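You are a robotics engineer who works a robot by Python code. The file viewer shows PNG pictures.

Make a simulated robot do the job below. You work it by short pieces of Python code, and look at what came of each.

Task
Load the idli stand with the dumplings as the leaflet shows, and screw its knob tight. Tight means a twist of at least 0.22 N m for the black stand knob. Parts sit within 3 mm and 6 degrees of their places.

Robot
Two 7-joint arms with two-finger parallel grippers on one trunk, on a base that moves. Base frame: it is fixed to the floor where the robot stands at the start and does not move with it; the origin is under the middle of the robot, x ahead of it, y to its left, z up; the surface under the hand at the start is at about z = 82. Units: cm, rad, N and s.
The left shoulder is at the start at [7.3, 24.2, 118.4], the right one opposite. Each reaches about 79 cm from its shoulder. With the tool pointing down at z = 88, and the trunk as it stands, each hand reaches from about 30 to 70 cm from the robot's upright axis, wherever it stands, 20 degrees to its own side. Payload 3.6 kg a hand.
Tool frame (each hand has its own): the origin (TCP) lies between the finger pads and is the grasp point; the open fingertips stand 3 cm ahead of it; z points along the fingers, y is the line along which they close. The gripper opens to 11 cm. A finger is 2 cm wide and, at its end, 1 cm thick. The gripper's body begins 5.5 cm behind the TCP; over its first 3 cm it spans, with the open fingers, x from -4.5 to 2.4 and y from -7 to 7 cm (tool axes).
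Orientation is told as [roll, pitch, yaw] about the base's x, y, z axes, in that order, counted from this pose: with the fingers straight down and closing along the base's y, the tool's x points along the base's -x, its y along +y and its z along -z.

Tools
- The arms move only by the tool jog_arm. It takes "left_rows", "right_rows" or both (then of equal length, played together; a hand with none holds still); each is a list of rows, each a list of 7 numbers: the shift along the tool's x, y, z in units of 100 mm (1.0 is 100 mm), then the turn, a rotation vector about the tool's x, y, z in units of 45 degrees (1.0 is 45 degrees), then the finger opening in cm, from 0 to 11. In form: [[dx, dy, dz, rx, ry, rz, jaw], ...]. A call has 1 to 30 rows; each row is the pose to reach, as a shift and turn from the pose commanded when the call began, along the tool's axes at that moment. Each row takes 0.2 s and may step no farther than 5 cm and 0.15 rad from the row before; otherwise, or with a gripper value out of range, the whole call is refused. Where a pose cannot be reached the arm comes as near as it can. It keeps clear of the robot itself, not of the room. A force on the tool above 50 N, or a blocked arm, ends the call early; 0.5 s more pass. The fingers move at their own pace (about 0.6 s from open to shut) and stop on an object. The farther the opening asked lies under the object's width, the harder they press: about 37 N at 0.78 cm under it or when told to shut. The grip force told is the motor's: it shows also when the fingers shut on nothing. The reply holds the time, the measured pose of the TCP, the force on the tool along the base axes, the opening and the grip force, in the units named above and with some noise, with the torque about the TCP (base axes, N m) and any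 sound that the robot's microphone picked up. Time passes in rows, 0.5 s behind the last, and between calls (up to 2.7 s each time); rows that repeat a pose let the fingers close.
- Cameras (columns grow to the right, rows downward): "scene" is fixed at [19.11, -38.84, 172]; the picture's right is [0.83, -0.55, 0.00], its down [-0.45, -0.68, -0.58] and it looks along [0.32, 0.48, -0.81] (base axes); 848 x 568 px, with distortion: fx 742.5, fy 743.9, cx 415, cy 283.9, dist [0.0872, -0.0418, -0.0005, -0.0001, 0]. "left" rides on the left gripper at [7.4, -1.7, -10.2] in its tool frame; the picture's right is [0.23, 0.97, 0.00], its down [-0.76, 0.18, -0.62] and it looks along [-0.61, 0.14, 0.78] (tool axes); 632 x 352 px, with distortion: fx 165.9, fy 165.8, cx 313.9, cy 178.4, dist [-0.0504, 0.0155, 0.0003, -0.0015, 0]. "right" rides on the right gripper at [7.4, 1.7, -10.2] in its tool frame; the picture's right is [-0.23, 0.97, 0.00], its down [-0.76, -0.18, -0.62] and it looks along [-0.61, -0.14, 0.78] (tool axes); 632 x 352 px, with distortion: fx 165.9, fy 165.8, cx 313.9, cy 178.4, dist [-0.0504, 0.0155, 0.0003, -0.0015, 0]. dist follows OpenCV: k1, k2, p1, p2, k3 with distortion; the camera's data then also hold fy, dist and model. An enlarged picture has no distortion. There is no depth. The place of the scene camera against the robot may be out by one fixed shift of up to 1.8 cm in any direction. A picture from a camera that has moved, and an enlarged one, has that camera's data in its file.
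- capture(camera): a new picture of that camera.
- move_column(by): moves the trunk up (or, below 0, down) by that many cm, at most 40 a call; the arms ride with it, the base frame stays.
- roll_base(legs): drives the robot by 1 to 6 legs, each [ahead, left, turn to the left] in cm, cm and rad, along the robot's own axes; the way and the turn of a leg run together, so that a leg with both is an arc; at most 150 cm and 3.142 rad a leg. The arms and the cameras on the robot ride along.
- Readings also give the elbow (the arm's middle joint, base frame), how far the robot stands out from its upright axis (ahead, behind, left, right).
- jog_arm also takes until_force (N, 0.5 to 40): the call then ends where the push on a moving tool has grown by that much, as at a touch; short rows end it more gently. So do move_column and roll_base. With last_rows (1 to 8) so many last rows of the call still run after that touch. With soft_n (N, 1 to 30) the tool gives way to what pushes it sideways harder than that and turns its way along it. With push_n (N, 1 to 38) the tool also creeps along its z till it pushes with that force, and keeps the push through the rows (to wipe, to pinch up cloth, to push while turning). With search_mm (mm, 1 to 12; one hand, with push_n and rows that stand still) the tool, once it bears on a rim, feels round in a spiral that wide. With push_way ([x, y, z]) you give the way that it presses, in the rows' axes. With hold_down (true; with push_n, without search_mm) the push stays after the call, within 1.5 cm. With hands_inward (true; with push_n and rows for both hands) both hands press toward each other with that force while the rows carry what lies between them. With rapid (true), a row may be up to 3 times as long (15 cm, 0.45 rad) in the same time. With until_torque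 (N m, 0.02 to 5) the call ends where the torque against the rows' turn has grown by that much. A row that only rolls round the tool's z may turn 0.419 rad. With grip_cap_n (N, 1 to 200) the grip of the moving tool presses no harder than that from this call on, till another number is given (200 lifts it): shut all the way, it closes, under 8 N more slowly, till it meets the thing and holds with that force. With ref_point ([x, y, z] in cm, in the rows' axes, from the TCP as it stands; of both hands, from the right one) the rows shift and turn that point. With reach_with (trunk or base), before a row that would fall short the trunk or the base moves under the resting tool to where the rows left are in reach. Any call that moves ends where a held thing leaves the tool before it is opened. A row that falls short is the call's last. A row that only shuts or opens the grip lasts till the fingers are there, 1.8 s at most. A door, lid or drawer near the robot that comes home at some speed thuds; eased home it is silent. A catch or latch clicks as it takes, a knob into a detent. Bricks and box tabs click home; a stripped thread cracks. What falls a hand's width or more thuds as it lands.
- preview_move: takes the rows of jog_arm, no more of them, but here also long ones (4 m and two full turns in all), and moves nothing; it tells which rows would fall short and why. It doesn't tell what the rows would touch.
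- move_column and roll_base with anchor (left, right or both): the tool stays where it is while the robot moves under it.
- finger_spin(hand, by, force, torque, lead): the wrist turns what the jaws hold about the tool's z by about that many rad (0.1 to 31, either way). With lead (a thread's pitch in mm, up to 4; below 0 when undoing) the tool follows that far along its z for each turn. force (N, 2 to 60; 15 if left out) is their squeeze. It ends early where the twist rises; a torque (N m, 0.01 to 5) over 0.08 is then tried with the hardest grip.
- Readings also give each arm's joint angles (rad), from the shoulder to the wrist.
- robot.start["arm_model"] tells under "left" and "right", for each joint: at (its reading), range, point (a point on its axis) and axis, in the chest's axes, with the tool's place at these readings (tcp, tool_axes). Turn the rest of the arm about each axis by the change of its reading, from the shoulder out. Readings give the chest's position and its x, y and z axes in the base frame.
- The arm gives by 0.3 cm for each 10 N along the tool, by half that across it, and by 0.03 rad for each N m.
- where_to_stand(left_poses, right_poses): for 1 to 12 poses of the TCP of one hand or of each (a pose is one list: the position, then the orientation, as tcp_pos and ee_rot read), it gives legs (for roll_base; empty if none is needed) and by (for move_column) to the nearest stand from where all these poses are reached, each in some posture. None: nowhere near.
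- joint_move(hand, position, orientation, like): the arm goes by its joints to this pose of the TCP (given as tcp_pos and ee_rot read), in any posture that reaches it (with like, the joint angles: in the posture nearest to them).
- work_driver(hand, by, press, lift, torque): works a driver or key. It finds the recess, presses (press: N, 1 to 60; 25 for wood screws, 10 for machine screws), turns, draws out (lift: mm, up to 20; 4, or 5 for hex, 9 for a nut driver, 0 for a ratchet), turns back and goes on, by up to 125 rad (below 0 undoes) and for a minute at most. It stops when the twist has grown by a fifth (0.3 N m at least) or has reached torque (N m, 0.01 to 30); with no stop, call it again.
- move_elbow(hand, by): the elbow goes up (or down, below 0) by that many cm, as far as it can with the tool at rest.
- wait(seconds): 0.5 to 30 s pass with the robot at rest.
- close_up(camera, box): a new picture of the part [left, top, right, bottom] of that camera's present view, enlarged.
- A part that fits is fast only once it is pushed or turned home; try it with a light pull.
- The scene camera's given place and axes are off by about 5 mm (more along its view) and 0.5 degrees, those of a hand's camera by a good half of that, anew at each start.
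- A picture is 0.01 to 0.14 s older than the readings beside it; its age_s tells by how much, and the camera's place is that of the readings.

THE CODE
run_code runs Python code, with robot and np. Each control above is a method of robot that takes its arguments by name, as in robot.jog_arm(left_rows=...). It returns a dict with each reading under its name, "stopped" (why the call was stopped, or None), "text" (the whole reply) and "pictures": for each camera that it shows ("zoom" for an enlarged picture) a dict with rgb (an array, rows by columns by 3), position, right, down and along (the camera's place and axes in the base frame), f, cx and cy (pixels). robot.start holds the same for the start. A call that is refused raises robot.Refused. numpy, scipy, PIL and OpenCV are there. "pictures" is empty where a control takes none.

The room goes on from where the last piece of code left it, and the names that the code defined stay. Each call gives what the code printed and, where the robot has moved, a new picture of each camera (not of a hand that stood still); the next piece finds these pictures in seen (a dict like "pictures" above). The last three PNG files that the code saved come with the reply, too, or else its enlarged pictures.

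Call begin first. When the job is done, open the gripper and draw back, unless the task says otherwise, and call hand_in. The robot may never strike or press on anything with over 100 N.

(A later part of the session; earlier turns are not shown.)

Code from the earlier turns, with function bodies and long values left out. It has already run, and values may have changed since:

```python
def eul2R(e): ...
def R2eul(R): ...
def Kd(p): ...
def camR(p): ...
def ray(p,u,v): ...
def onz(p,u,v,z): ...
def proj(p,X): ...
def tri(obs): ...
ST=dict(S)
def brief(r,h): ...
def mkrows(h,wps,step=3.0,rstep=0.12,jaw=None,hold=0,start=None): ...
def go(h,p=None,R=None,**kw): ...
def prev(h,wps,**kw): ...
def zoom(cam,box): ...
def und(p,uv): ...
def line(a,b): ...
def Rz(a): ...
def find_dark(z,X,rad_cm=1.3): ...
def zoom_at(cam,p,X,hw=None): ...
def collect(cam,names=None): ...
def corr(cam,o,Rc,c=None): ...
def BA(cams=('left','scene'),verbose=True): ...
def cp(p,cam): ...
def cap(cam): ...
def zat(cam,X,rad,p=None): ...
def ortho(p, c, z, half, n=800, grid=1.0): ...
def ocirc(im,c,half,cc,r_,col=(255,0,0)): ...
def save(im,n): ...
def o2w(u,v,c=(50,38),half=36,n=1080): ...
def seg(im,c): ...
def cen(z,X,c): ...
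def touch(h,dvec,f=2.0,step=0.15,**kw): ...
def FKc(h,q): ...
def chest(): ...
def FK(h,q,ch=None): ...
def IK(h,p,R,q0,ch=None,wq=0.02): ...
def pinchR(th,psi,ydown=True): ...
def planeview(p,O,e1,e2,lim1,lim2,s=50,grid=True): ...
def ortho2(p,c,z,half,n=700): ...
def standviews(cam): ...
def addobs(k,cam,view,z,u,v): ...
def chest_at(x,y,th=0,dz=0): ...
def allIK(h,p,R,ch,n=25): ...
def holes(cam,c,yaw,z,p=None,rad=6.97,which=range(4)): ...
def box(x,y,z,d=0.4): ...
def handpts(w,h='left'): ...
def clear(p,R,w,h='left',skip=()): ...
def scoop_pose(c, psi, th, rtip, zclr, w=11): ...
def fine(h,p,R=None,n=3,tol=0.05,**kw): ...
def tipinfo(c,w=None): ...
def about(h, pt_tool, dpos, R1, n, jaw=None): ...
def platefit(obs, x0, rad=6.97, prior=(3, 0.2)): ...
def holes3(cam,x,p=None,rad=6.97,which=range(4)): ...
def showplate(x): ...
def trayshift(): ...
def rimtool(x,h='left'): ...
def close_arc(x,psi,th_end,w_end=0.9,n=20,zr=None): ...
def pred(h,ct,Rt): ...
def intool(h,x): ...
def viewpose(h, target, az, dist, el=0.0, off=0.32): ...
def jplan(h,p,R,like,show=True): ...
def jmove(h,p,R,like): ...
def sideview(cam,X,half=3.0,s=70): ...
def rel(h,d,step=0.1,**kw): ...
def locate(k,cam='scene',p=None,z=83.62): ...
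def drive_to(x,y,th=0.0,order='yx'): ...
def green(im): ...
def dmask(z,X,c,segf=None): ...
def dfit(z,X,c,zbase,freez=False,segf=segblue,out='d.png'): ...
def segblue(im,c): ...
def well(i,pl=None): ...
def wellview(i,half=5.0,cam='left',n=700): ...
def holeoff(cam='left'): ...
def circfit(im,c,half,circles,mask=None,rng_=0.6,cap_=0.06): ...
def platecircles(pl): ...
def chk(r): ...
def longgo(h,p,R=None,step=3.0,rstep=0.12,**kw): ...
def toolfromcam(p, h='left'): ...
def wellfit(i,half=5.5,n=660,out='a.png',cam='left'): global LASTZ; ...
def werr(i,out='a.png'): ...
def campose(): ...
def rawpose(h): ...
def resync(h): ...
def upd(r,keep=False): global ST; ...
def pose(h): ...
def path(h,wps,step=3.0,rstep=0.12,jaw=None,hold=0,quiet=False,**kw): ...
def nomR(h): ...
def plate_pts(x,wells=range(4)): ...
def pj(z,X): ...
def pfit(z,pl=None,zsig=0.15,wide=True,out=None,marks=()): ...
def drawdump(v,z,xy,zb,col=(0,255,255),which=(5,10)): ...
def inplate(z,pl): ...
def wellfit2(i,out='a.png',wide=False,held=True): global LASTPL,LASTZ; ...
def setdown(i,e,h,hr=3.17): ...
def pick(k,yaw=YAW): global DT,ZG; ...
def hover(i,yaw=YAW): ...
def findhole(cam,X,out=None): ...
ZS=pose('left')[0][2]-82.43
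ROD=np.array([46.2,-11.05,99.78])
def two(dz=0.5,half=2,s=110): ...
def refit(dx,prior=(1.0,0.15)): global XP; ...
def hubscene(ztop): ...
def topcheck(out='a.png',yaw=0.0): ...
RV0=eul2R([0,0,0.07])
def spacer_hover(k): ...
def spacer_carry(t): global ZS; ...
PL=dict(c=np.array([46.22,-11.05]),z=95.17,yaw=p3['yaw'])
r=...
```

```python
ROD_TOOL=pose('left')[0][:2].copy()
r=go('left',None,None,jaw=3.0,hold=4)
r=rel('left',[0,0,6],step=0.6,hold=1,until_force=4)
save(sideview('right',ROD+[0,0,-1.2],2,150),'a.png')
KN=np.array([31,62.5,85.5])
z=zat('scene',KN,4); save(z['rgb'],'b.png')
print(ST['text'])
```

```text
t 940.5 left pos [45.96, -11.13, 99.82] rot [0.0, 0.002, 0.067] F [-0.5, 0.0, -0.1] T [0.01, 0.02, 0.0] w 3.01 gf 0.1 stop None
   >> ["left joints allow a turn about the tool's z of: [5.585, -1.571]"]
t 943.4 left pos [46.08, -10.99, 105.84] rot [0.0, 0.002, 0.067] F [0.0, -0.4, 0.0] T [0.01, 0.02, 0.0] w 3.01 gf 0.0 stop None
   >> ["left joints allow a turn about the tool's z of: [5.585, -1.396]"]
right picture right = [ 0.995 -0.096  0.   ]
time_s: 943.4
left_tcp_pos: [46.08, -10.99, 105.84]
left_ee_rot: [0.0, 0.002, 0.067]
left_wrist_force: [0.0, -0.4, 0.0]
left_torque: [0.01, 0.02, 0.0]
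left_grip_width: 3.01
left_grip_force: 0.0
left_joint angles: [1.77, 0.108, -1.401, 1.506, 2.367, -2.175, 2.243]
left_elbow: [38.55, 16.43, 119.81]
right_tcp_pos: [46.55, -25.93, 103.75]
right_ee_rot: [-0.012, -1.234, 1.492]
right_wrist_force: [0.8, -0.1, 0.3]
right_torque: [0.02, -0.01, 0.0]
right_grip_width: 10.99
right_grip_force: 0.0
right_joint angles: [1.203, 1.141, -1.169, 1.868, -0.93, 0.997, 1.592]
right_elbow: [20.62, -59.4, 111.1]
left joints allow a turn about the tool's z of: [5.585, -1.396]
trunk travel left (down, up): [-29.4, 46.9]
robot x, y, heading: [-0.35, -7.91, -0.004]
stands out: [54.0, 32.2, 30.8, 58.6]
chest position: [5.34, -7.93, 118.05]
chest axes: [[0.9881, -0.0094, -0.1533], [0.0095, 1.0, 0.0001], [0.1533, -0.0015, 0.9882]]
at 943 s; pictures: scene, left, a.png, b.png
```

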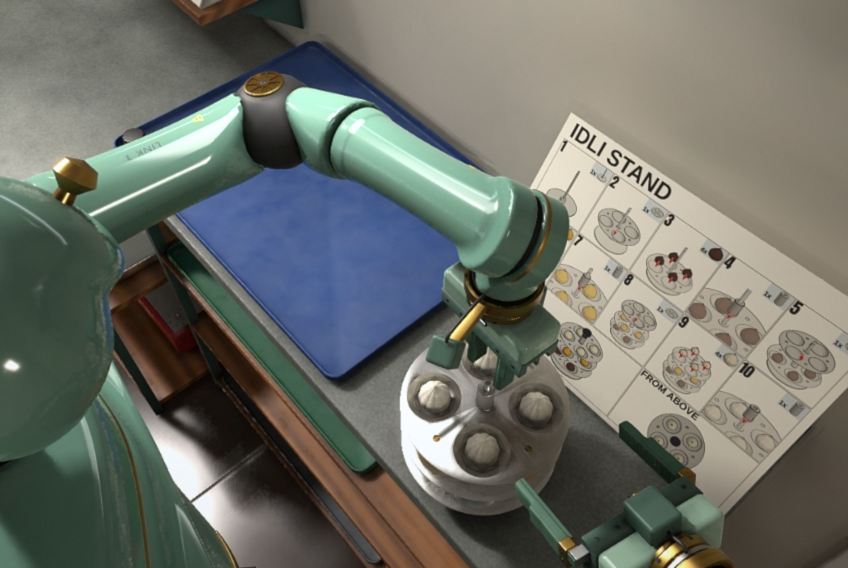

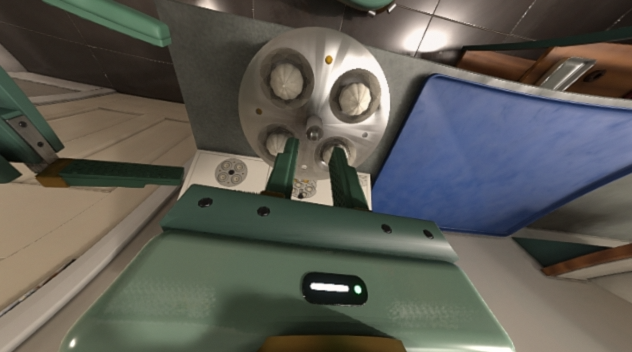

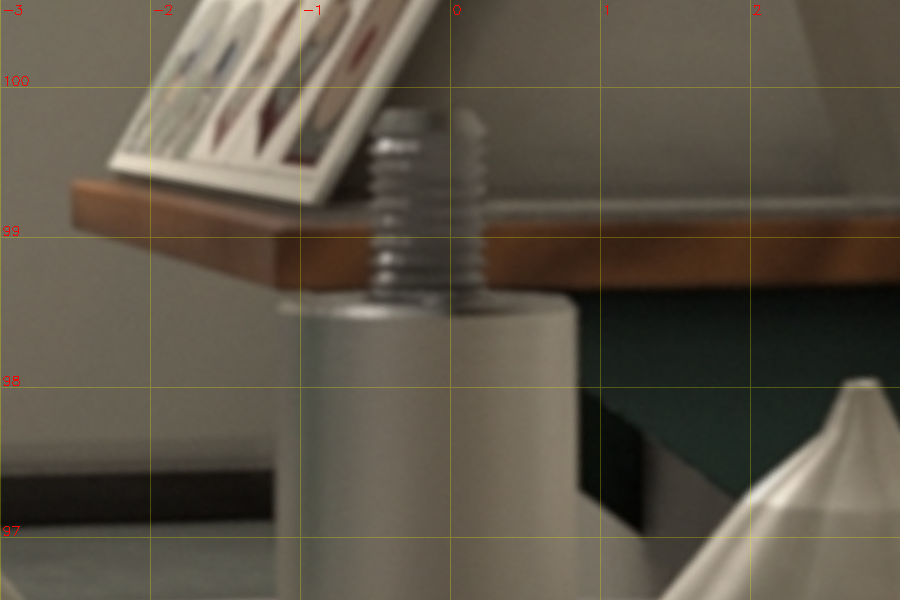

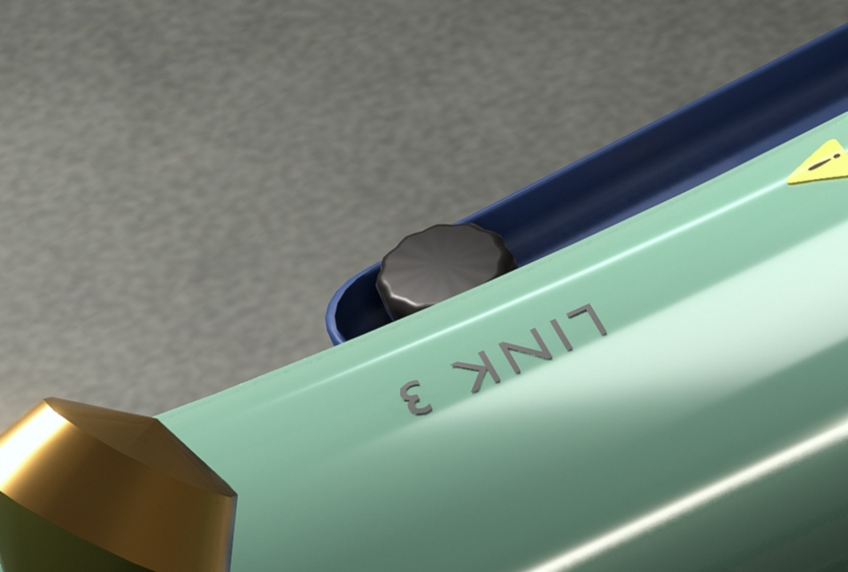

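```python
print(prev('left',[([42,25,106],RV0),([31,62.5,100],RV0),([31,62.5,88],RV0)]))
```

```text
every row is in reach
{'stopped': None, 'text': 'every row is in reach', 'every row is in reach': '', 'pictures': {}}
at 943 s; pictures: scene
```

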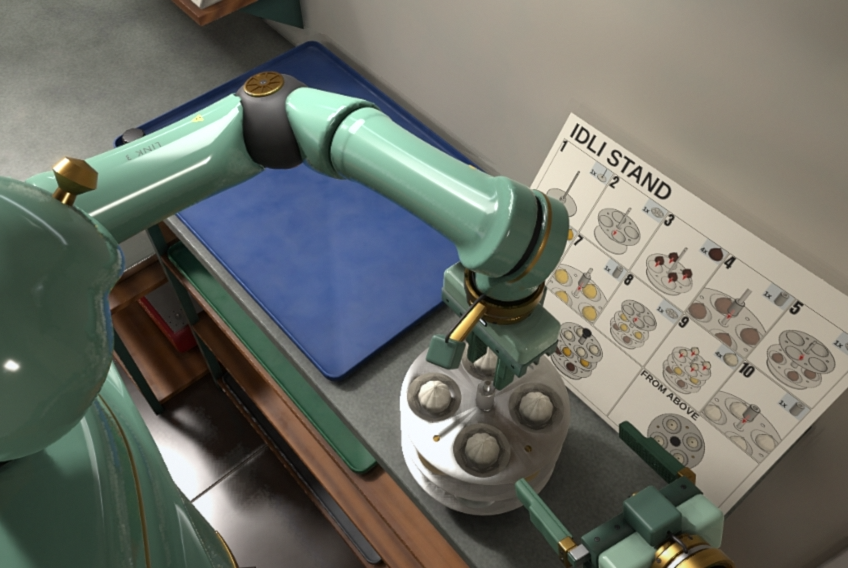

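```python
longgo('left',[44,20,106],RV0,jaw=6.5)
longgo('left',[35,48,100],RV0)
chk(go('left',[33,52,94],RV0,step=2,hold=2,until_force=5))
kz1=zat('left',KN,3.5); save(kz1['rgb'],'a.png')
print(kz1['position'])
```

```text
t 952.2 left pos [32.83, 51.89, 93.91] rot [0.003, -0.003, 0.076] F [0.1, -0.3, -0.1] T [-0.02, -0.02, 0.0] w 6.52 gf 0.0 stop None
   >> ["left joints allow a turn about the tool's z of: [3.491, -2.443]"]
[ 25.713  49.778 104.28 ]
at 952 s; pictures: scene, left, a.png
```

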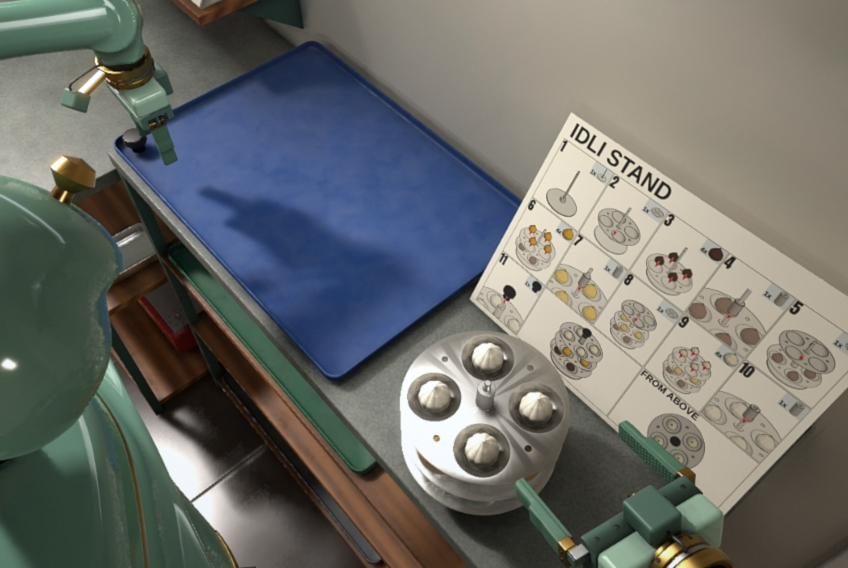

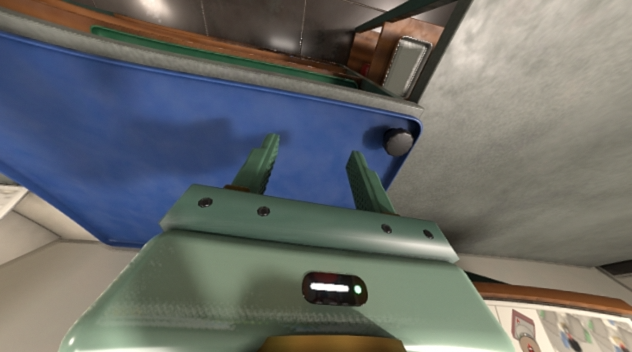

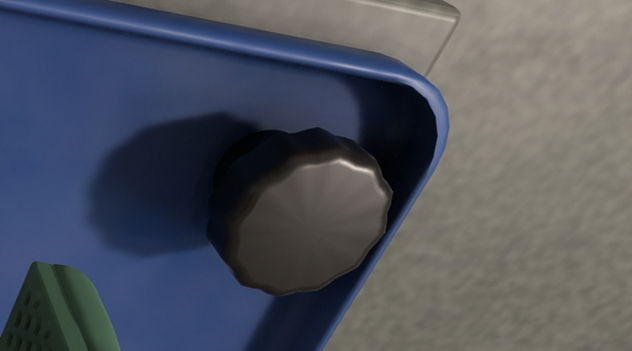

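```python
ks=zat('scene',KN,3); save(ks['rgb'],'b.png')
X=onz(kz1,312,225,85.5); print(X)
chk(go('left',[X[0],X[1],92],RV0,step=2,hold=2,until_force=5))
kz2=zat('left',X,3.0); save(kz2['rgb'],'a.png')
print(kz2['position'])
```

```text
[31.557 63.094 85.5  ]
t 957.3 left pos [31.42, 63.18, 92.13] rot [0.003, -0.003, 0.076] F [0.1, 0.7, -0.8] T [-0.01, -0.05, 0.0] w 6.52 gf 0.0 stop None
   >> ["left joints allow a turn about the tool's z of: [2.967, -2.967]"]
[ 24.332  60.848 102.45 ]
at 957 s; pictures: scene, left, b.png, a.png
```

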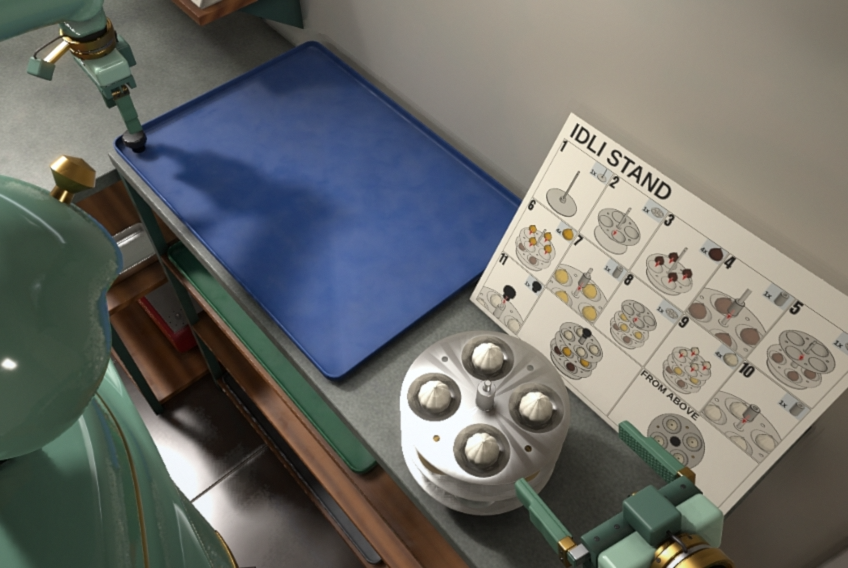

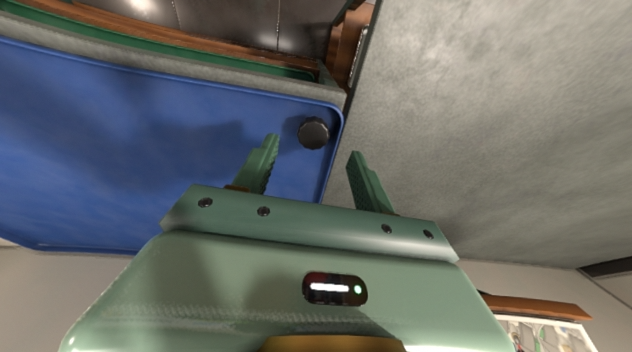

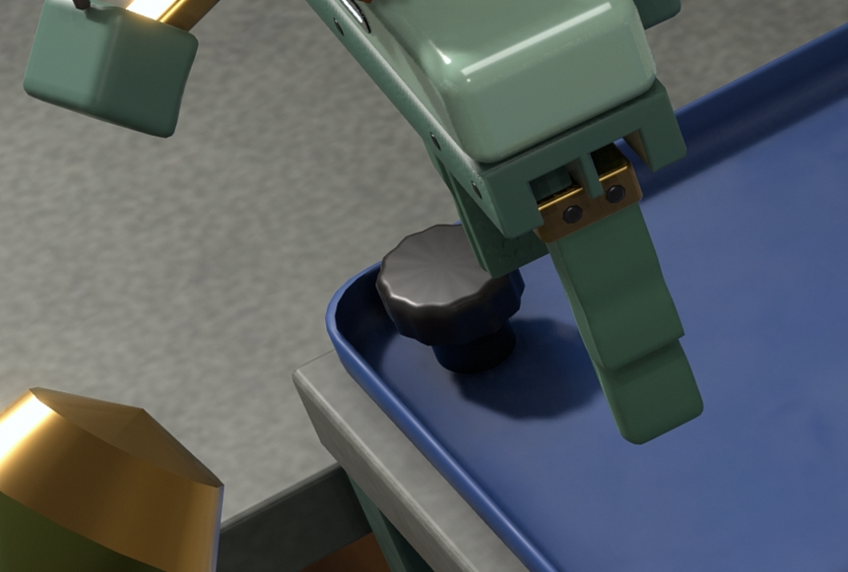

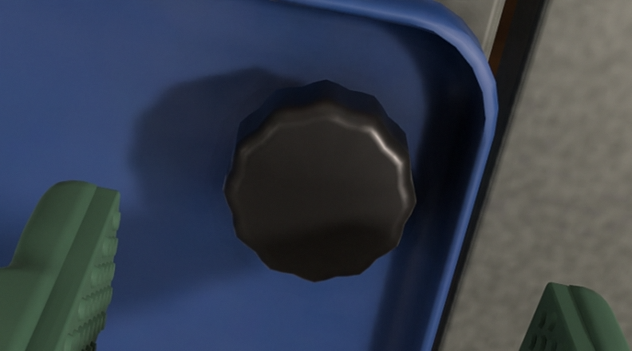

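```python
print(tri([(kz1,312,225),(kz2,320,196)])); print(tri([(kz1,312,225),(kz2,320,196),(ks,446,266)]))
X,_=tri([(kz1,312,225),(kz2,320,196)])
gam=lambda im:(255*(im/255.)**0.55).astype(np.uint8)
ims=[]
for z in (kz1,kz2,ks):
    im=gam(ortho(z,X,X[2]-0.1,3,n=480)); ocirc(im,X,3,X[:2],1.8); ocirc(im,X,3,X[:2],0.05); ims.append(im)
save(np.hstack(ims),'a.png')
d_=X-ks['position']; d_[2]=0; d_/=np.linalg.norm(d_); e1=np.array([d_[1],-d_[0],0])
save(gam(planeview(ks,np.array([X[0],X[1],0.]),e1,np.array([0,0,1.]),(-4,4),(80.5,88),s=100)),'b.png')
```

```text
(array([31.57 , 63.077, 85.54 ]), [0.03, 0.03])
(array([31.691, 63.147, 85.352]), [0.1, 0.04, 0.1])
at 957 s; pictures: a.png, b.png
```

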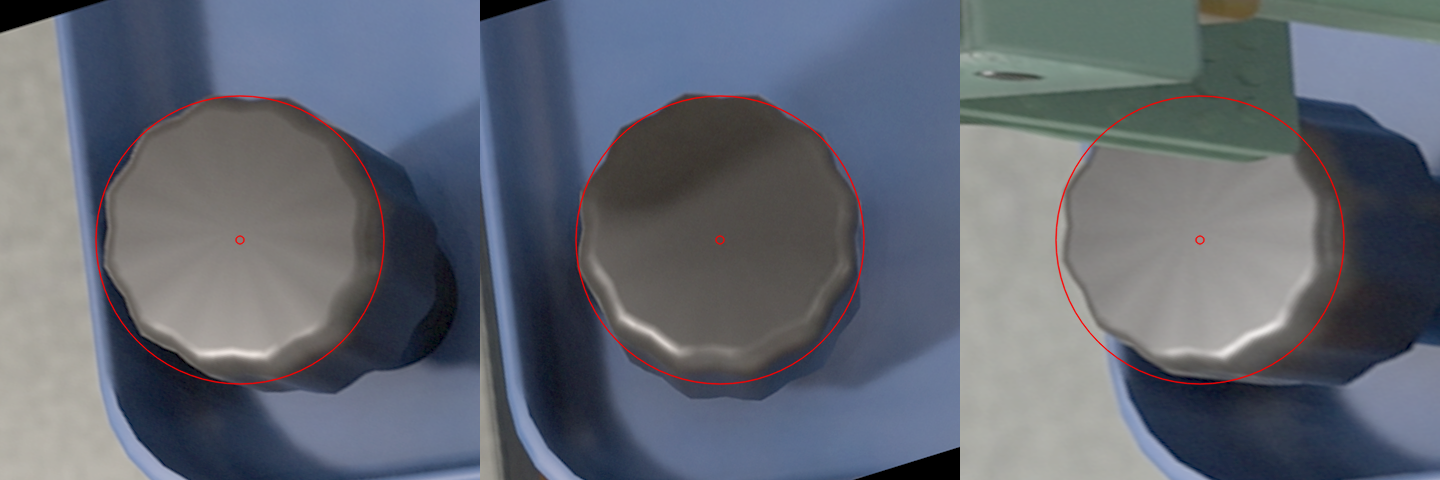

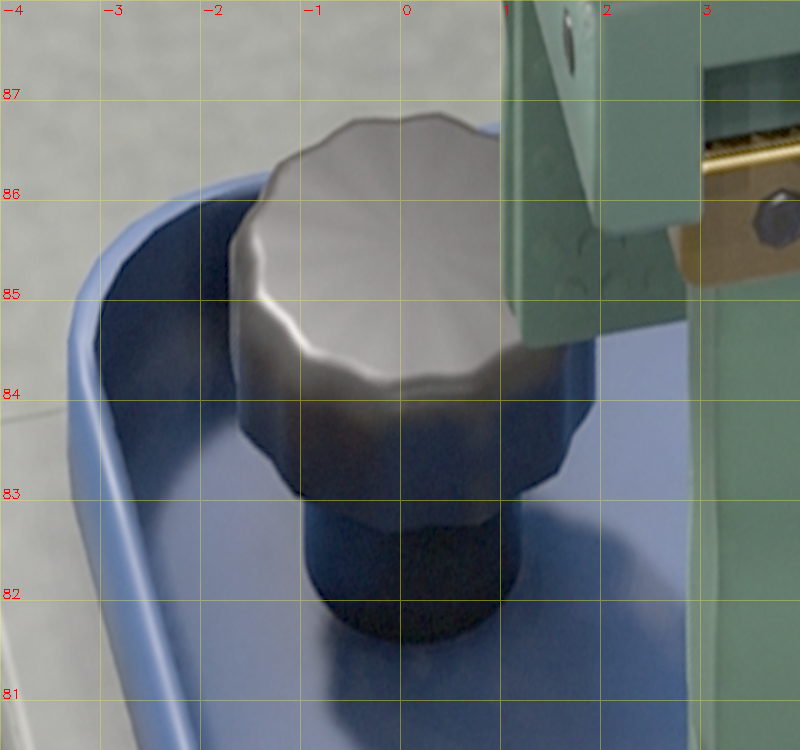

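```python
KN=np.array([31.63,63.1,85.48])
RK90=eul2R([0,0,np.radians(89)]); RK0=eul2R([0,0,np.radians(-1)])
chk(go('left',[KN[0],KN[1],90],RK90,step=1,jaw=5.2,hold=2,quiet=True))
kz3=zat('left',KN,3.0)
pc,_=toolfromcam(kz3); print(pc,pose('left')[0])
im=gam(ortho(kz3,KN,85.3,3,n=600)); ocirc(im,KN,3,KN[:2],1.82); ocirc(im,KN,3,KN[:2],0.05)
im2=gam(ortho(kz2,KN,85.3,3,n=600)); ocirc(im2,KN,3,KN[:2],1.82); ocirc(im2,KN,3,KN[:2],0.05)
save(np.hstack([im,im2]),'a.png')
```

```text
[31.767 63.186 89.937] [31.66  63.1   89.978]
at 960 s; pictures: scene, left, a.png
```

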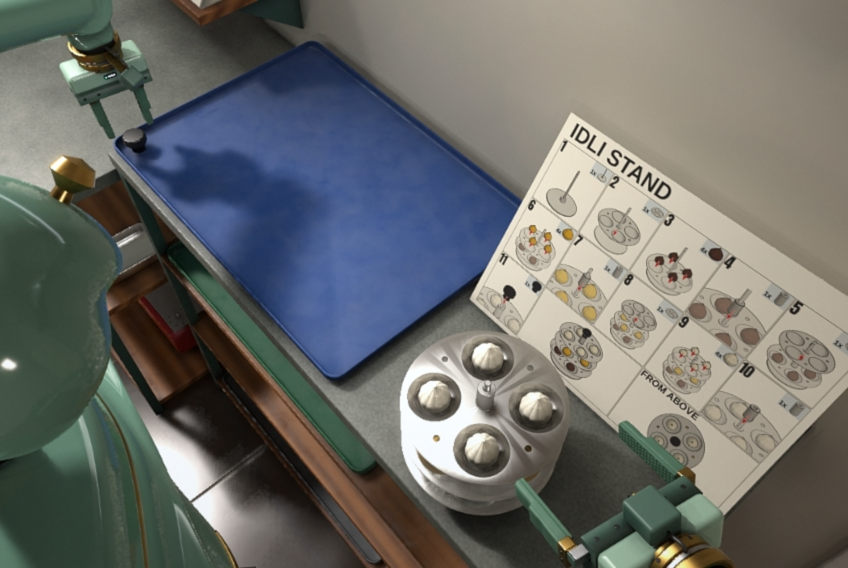

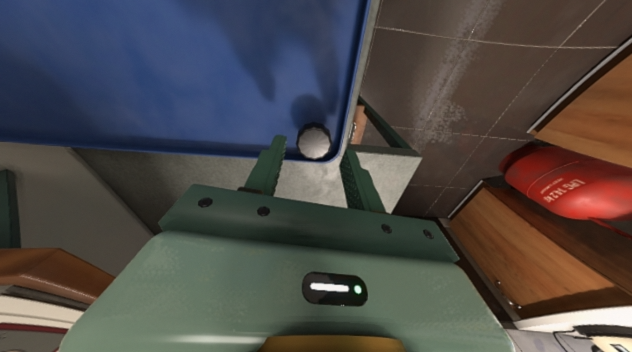

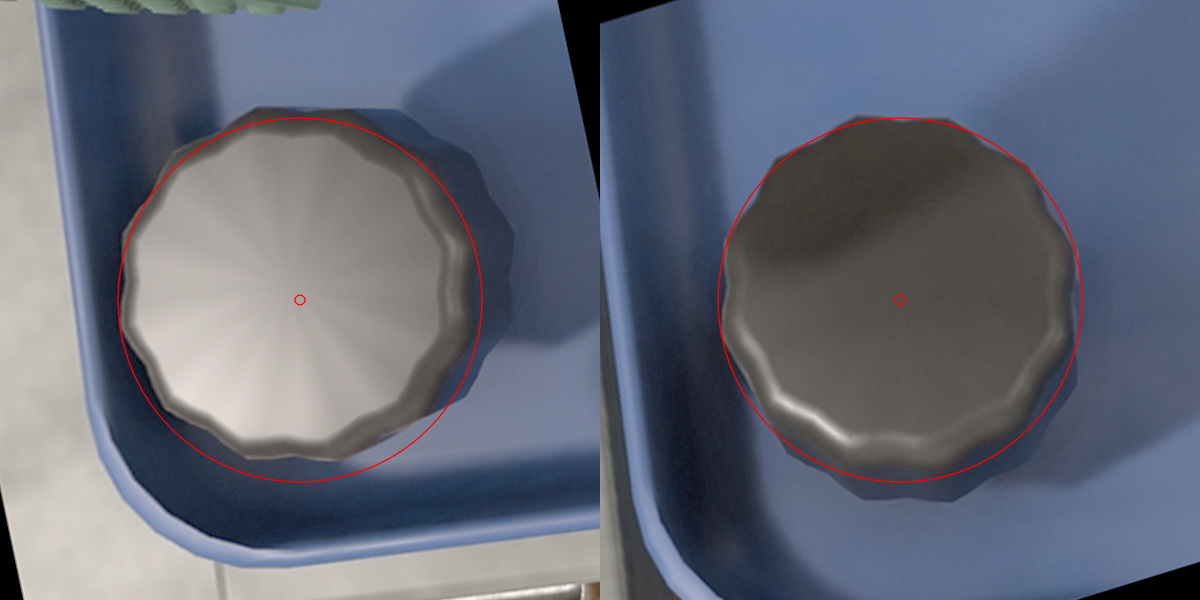

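```python
r=chk(go('left',[31.69,63.06,87.15],RK90,step=0.4,until_force=4,hold=1))
r=go('left',None,None,jaw=0,hold=7,grip_cap_n=7)
r=go('left',None,None,jaw=5.0,hold=4)
r=chk(go('left',None,RK0,rstep=0.1,hold=1,until_force=4))
r=go('left',None,None,jaw=0,hold=7,grip_cap_n=15)
ZK=pose('left')[0][2]-82.43; print(ZK)
save(gam(zat('scene',KN,3)['rgb']),'a.png'); save(gam(zat('left',KN,3)['rgb']),'b.png')
```

```text
t 962.5 left pos [31.57, 63.14, 87.27] rot [-0.001, -0.006, 1.553] F [0.7, -0.3, 0.4] T [0.04, 0.0, 0.0] w 5.2 gf 0.0 stop None
   >> ["left joints allow a turn about the tool's z of: [4.363, -1.571]"]
t 965.5 left pos [31.55, 63.05, 87.1] rot [-0.001, -0.006, 1.553] F [-0.3, 0.6, 0.8] T [0.01, -0.03, -0.03] w 3.48 gf 9.2 stop None
   >> ["left joints allow a turn about the tool's z of: [4.363, -1.571]"]
t 966.9 left pos [31.48, 63.15, 87.09] rot [0.001, -0.004, 1.553] F [-0.6, 0.3, -0.2] T [0.0, 0.03, -0.02] w 4.97 gf 0.1 stop None
   >> ["left joints allow a turn about the tool's z of: [4.363, -1.571]"]
t 970.5 left pos [31.69, 63.08, 87.19] rot [-0.001, -0.001, -0.021] F [0.0, 0.0, -0.5] T [0.01, 0.0, -0.01] w 4.97 gf 0.1 stop None
   >> ["left joints allow a turn about the tool's z of: [2.793, -3.142]"]
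t 973.1 left pos [31.73, 63.08, 87.16] rot [-0.001, 0.0, -0.021] F [-0.6, 0.0, 0.9] T [-0.03, -0.06, 0.0] w 3.45 gf 13.1 stop None
   >> ["left joints allow a turn about the tool's z of: [2.793, -3.142]"]
4.742234917844613
at 973 s; pictures: scene, left, a.png, b.png
```

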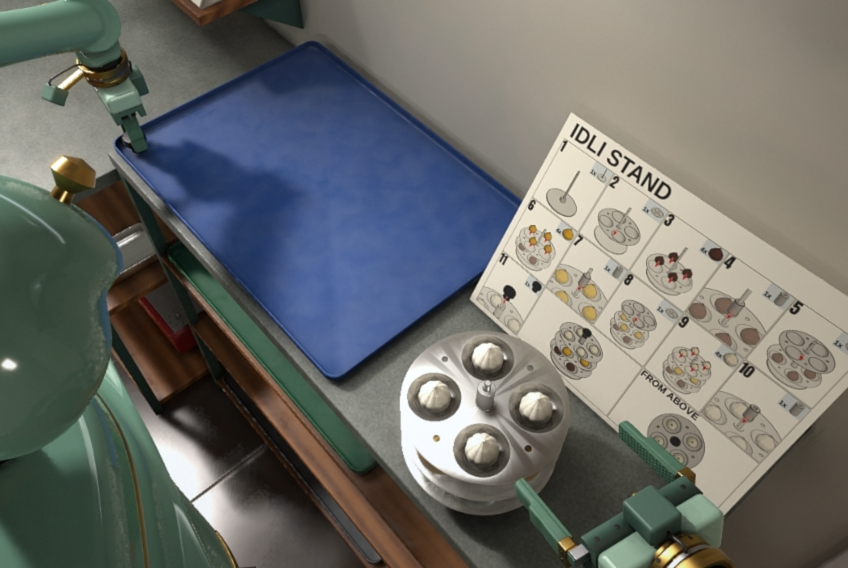

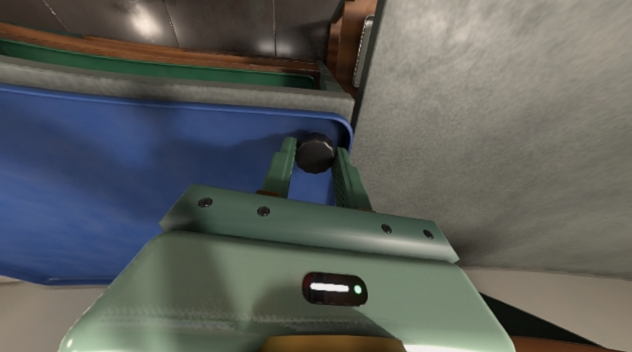

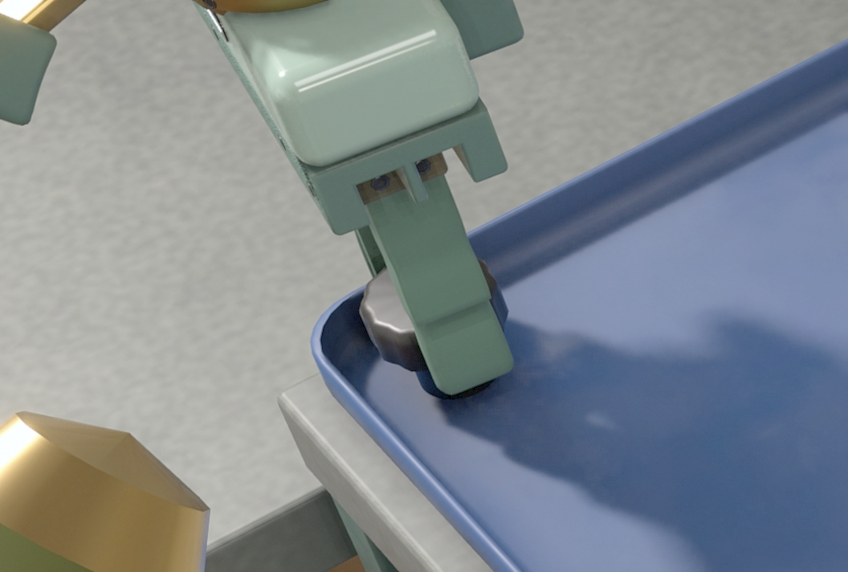

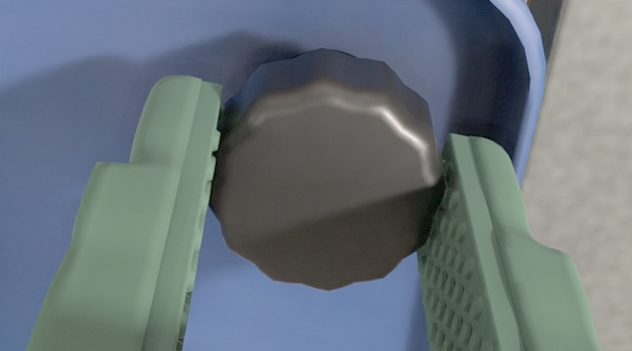

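```python
ref_s=zat('scene',[46.2,-11.05,90],11); ref_r=zat('right',[46.2,-11.05,90],10); ref_rfull=cap('right')
pl,sc,v=pfit(ref_s); print(pl,np.degrees(pl['yaw']),sc); save(v,'c.png')
chk(rel('left',[0,0,4],step=0.8,quiet=True))
longgo('left',[35,48,102.5+ZK],RV0,step=2.5)
longgo('left',[44,20,102.5+ZK],RV0,step=2.5)
longgo('left',[46.1,-11.1,102.5+ZK],RV0,step=2.5)
r=go('left',[46.1,-11.1,100.4+ZK],RV0,step=0.4,hold=2,until_force=4)
save(gam(np.hstack([sideview('left',ROD+[0,0,-0.5],3,74)[:440],sideview('right',ROD+[0,0,1.2],3,74)[:440]])),'a.png')
save(gam(sideview('right',ROD+[0,0,0.5],1.6,170)),'b.png')
```

```text
{'c': array([ 46.086, -11.205]), 'z': np.float64(95.65976126698197), 'yaw': np.float64(0.07308879331177175)} 4.18767938646852 640.1746753922987
t 984.4 left pos [46.19, -11.09, 105.04] rot [0.002, -0.001, 0.071] F [-0.1, -0.6, 0.3] T [0.02, -0.02, -0.03] w 3.45 gf 13.3 stop None
   >> ["left joints allow a turn about the tool's z of: [5.585, -1.571]"]
left picture right = [ 0.317 -0.949  0.   ]
right picture right = [ 0.995 -0.096  0.   ]
right picture right = [ 0.995 -0.096  0.   ]
at 984 s; pictures: scene, left, c.png, a.png, b.png
```

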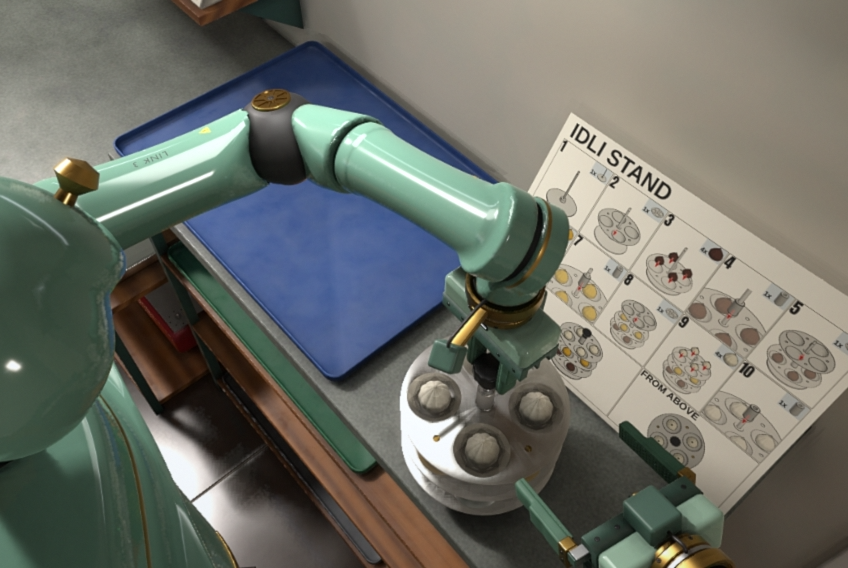

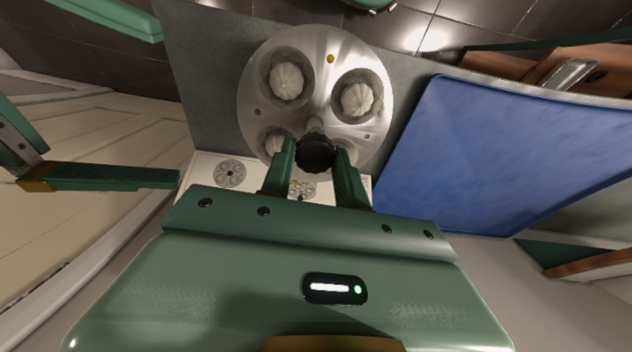

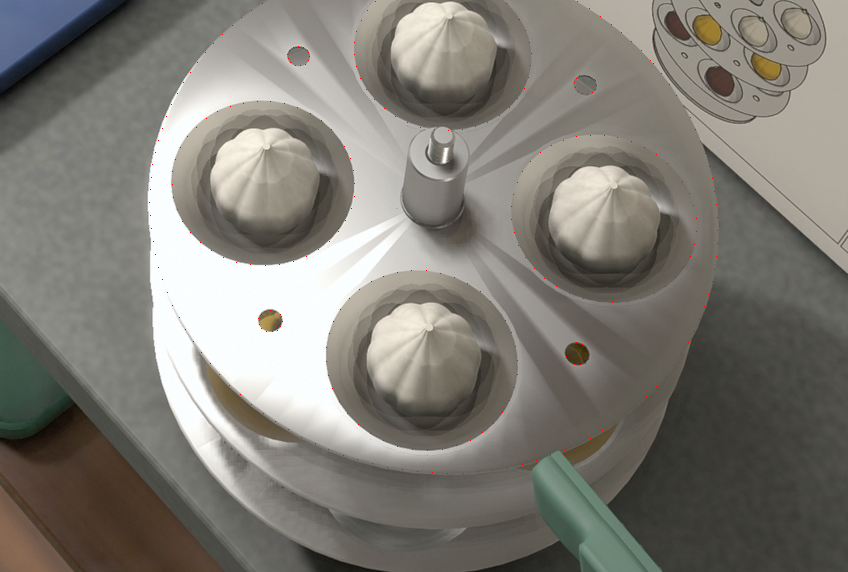

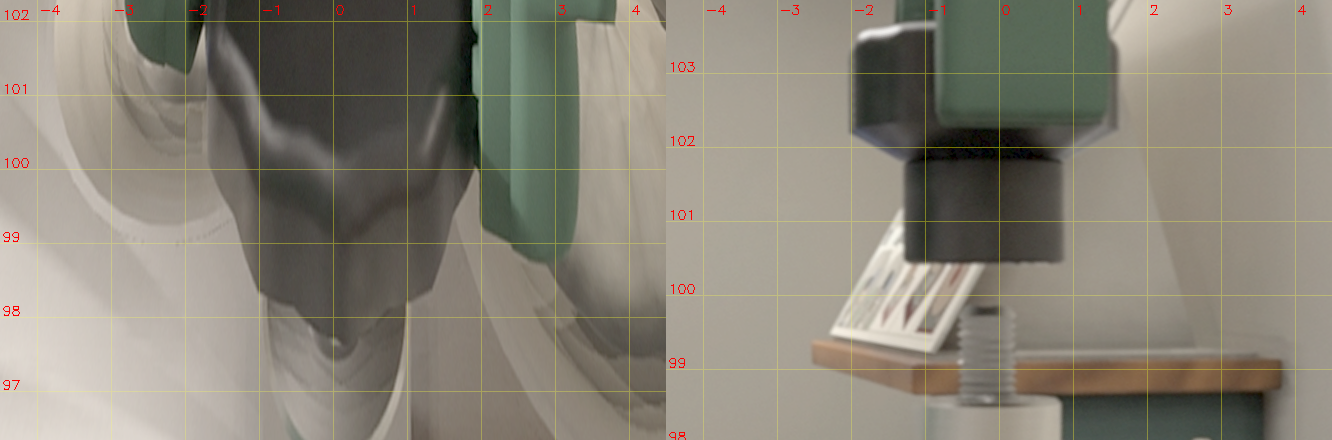

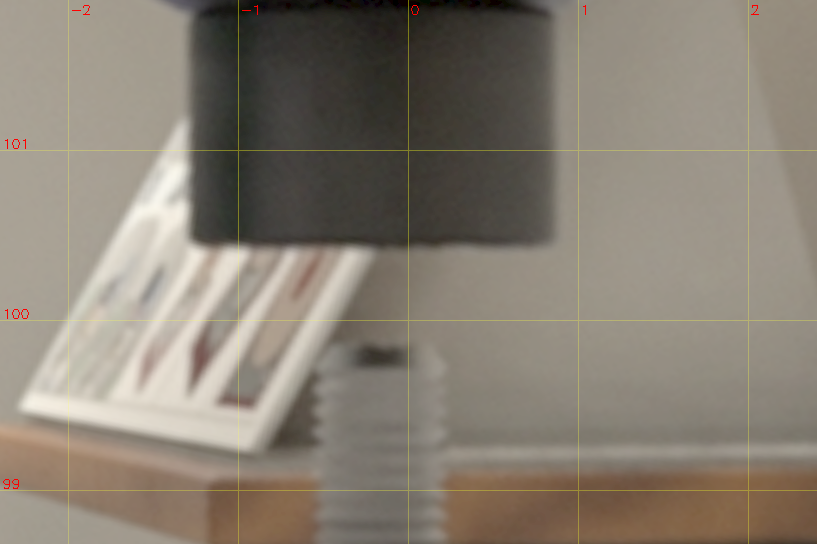

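```python
r=rel('left',[0.04,-0.01,-0.35],step=0.1,hold=1,until_force=4)
r=touch('left',[0,0,-1.0],f=3,step=0.06)
print(pose('left')[0],pose('left')[0][2]-ZK)
r=upd(robot.wait(seconds=0.7)); brief(r,'left')
save(gam(sideview('right',ROD+[0,0,0.5],2.2,130)),'b.png')
```

```text
t 985.6 left pos [46.34, -11.18, 104.78] rot [0.0, -0.001, 0.071] F [-1.0, -0.3, -0.8] T [-0.03, -0.01, -0.02] w 3.45 gf 13.0 stop None
   >> ["left joints allow a turn about the tool's z of: [5.585, -1.571]"]
t 990.0 left pos [46.13, -11.01, 103.75] rot [0.002, 0.001, 0.071] F [-1.1, 1.6, -1.0] T [-0.02, 0.05, 0.01] w 3.45 gf 13.1 stop stopped in row 17 (left hand): the force on the tool changed by as much as was asked; the commanded pose now lies on the row's line, as far along as the tool got
   >> ["left joints allow a turn about the tool's z of: [5.585, -1.571]", "stopped in row 17 (left hand): the force on the tool changed by as much as was asked; the commanded pose now lies on the row's line, as far along as the tool got"]
[ 46.13 -11.01 103.75] 99.00776508215539
t 990.7 left pos [46.13, -11.01, 103.75] rot [0.002, 0.001, 0.071] F [-2.1, 1.6, -1.5] T [0.01, 0.08, -0.06] w 3.45 gf 13.4 stop None
right picture right = [ 0.995 -0.096  0.   ]
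at 991 s; pictures: scene, left, b.png
```

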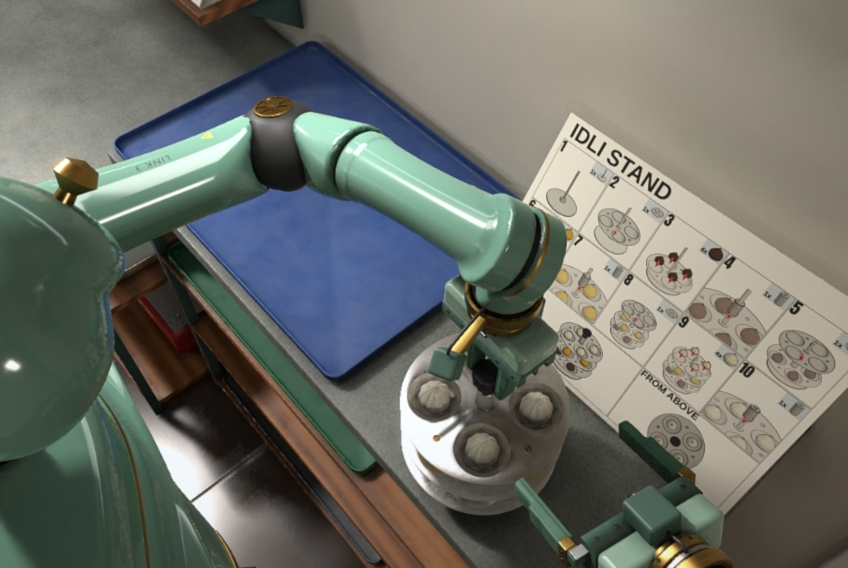

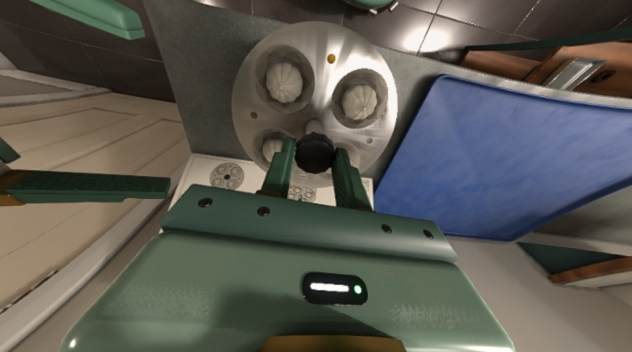

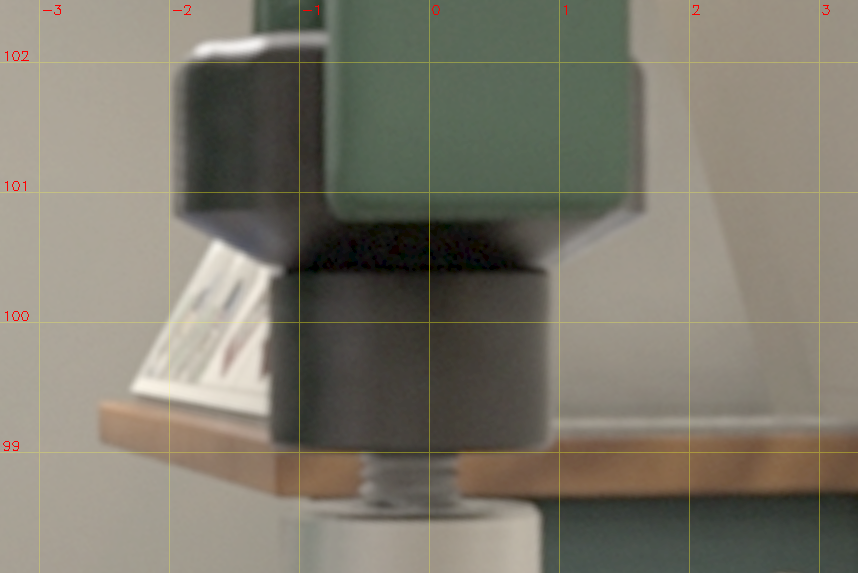

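```python
r=rel('left',[-0.03,0.025,0],step=0.05,hold=5)
r=upd(robot.wait(seconds=1.0)); brief(r,'left')
r=touch('left',[0,0,-0.25],f=3,step=0.03)
r=upd(robot.wait(seconds=1.0)); brief(r,'left')
print(pose('left')[0],pose('left')[0][2]-ZK)
save(gam(sideview('right',ROD+[0,0,0.5],2.2,130)),'b.png')
```

```text
t 992.0 left pos [46.13, -11.02, 103.74] rot [0.002, -0.001, 0.071] F [-0.4, 2.4, 1.4] T [0.0, 0.05, -0.03] w 3.45 gf 12.5 stop None
   >> ["left joints allow a turn about the tool's z of: [5.585, -1.571]"]
t 993.0 left pos [46.13, -11.02, 103.74] rot [0.002, -0.001, 0.071] F [0.0, 3.4, 1.5] T [0.02, 0.03, -0.02] w 3.45 gf 12.9 stop None
t 994.8 left pos [46.13, -11.02, 103.74] rot [0.002, 0.001, 0.071] F [-2.0, 0.9, 1.5] T [-0.04, 0.04, 0.01] w 3.45 gf 13.1 stop stopped in row 6 (left hand): the force on the tool changed by as much as was asked; the commanded pose now lies on the row's line, as far along as the tool got
   >> ["left joints allow a turn about the tool's z of: [5.585, -1.571]", "stopped in row 6 (left hand): the force on the tool changed by as much as was asked; the commanded pose now lies on the row's line, as far along as the tool got"]
t 995.8 left pos [46.13, -11.02, 103.74] rot [0.0, 0.001, 0.071] F [-1.6, 1.4, 0.8] T [0.0, 0.06, 0.0] w 3.45 gf 12.8 stop None
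[ 46.13 -11.02 103.74] 98.99776508215538
right picture right = [ 0.995 -0.096  0.   ]
at 996 s; pictures: scene, b.png
```

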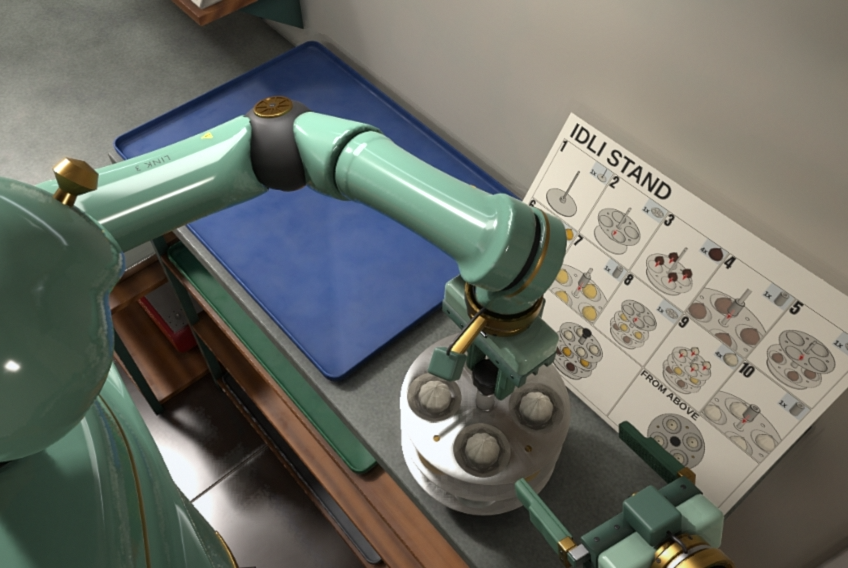

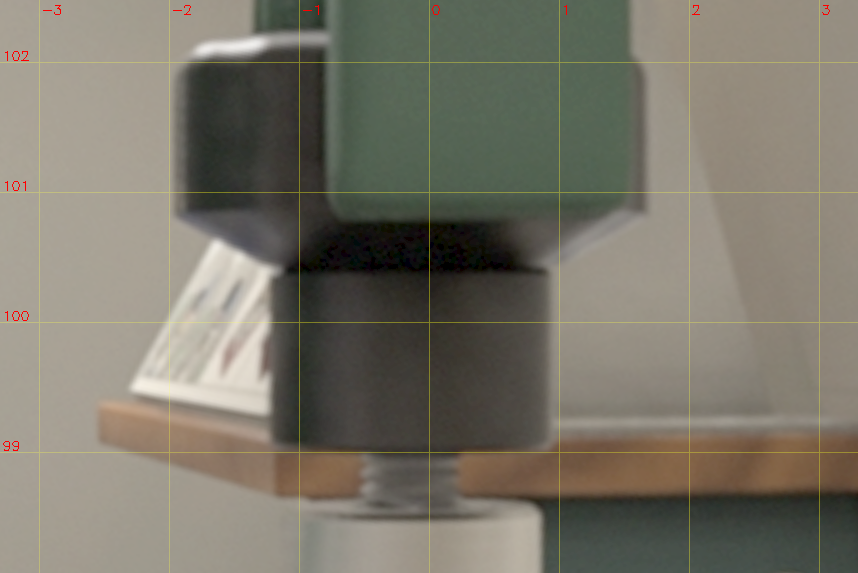

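```python
def state(tag=''):
    z=zat('scene',[46.2,-11.05,93],11); pl,sc,v=pfit(z,dict(c=np.array([46.086,-11.205]),z=95.66,yaw=PL['yaw']),zsig=0.05); print(tag,'plate3',pl['c'],round(pl['z'],2),round(np.degrees(pl['yaw']),2),round(sc)); return v
r=upd(robot.finger_spin(hand='left',by=3.14,force=15,lead=1.25)); resync('left'); print(r['text'])
save(state(),'a.png')
save(gam(sideview('right',ROD+[0,0,0.5],2.2,130)),'b.png')
```

```text
time_s: 1002.7
left_tcp_pos: [46.11, -11.18, 103.58]
left_ee_rot: [-0.002, -0.002, -3.068]
left_wrist_force: [-0.9, -1.3, 0.3]
left_mean force: [-0.8, -0.54, -0.43]
left_torque: [0.01, 0.0, 0.01]
left_grip_width: 5.34
left_grip_force: 0.1
left_joint angles: [1.585, 0.075, -1.239, 1.515, 2.323, -2.407, -0.754]
left_elbow: [38.72, 15.51, 114.48]
right_tcp_pos: [46.54, -25.93, 103.75]
right_ee_rot: [-0.012, -1.234, 1.492]
right_wrist_force: [0.0, -0.5, 0.0]
right_mean force: [0.06, 0.14, 0.0]
right_torque: [-0.01, -0.02, 0.0]
right_grip_width: 10.99
right_grip_force: 0.1
right_joint angles: [1.203, 1.141, -1.169, 1.868, -0.93, 0.997, 1.593]
right_elbow: [20.56, -59.05, 111.19]
trunk travel left (down, up): [-29.3, 47.0]
robot x, y, heading: [-0.35, -7.91, -0.004]
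stands out: [56.4, 32.2, 30.6, 58.6]
chest position: [5.24, -7.99, 117.94]
chest axes: [[0.9881, -0.0093, -0.1536], [0.0095, 1.0, 0.0001], [0.1536, -0.0016, 0.9881]]
fingers rolled: 3.142
strokes: 2
 plate3 [ 46.082 -11.223] 95.72 4.0 468
right picture right = [ 0.995 -0.096  0.   ]
at 1003 s; pictures: scene, left, a.png, b.png
```

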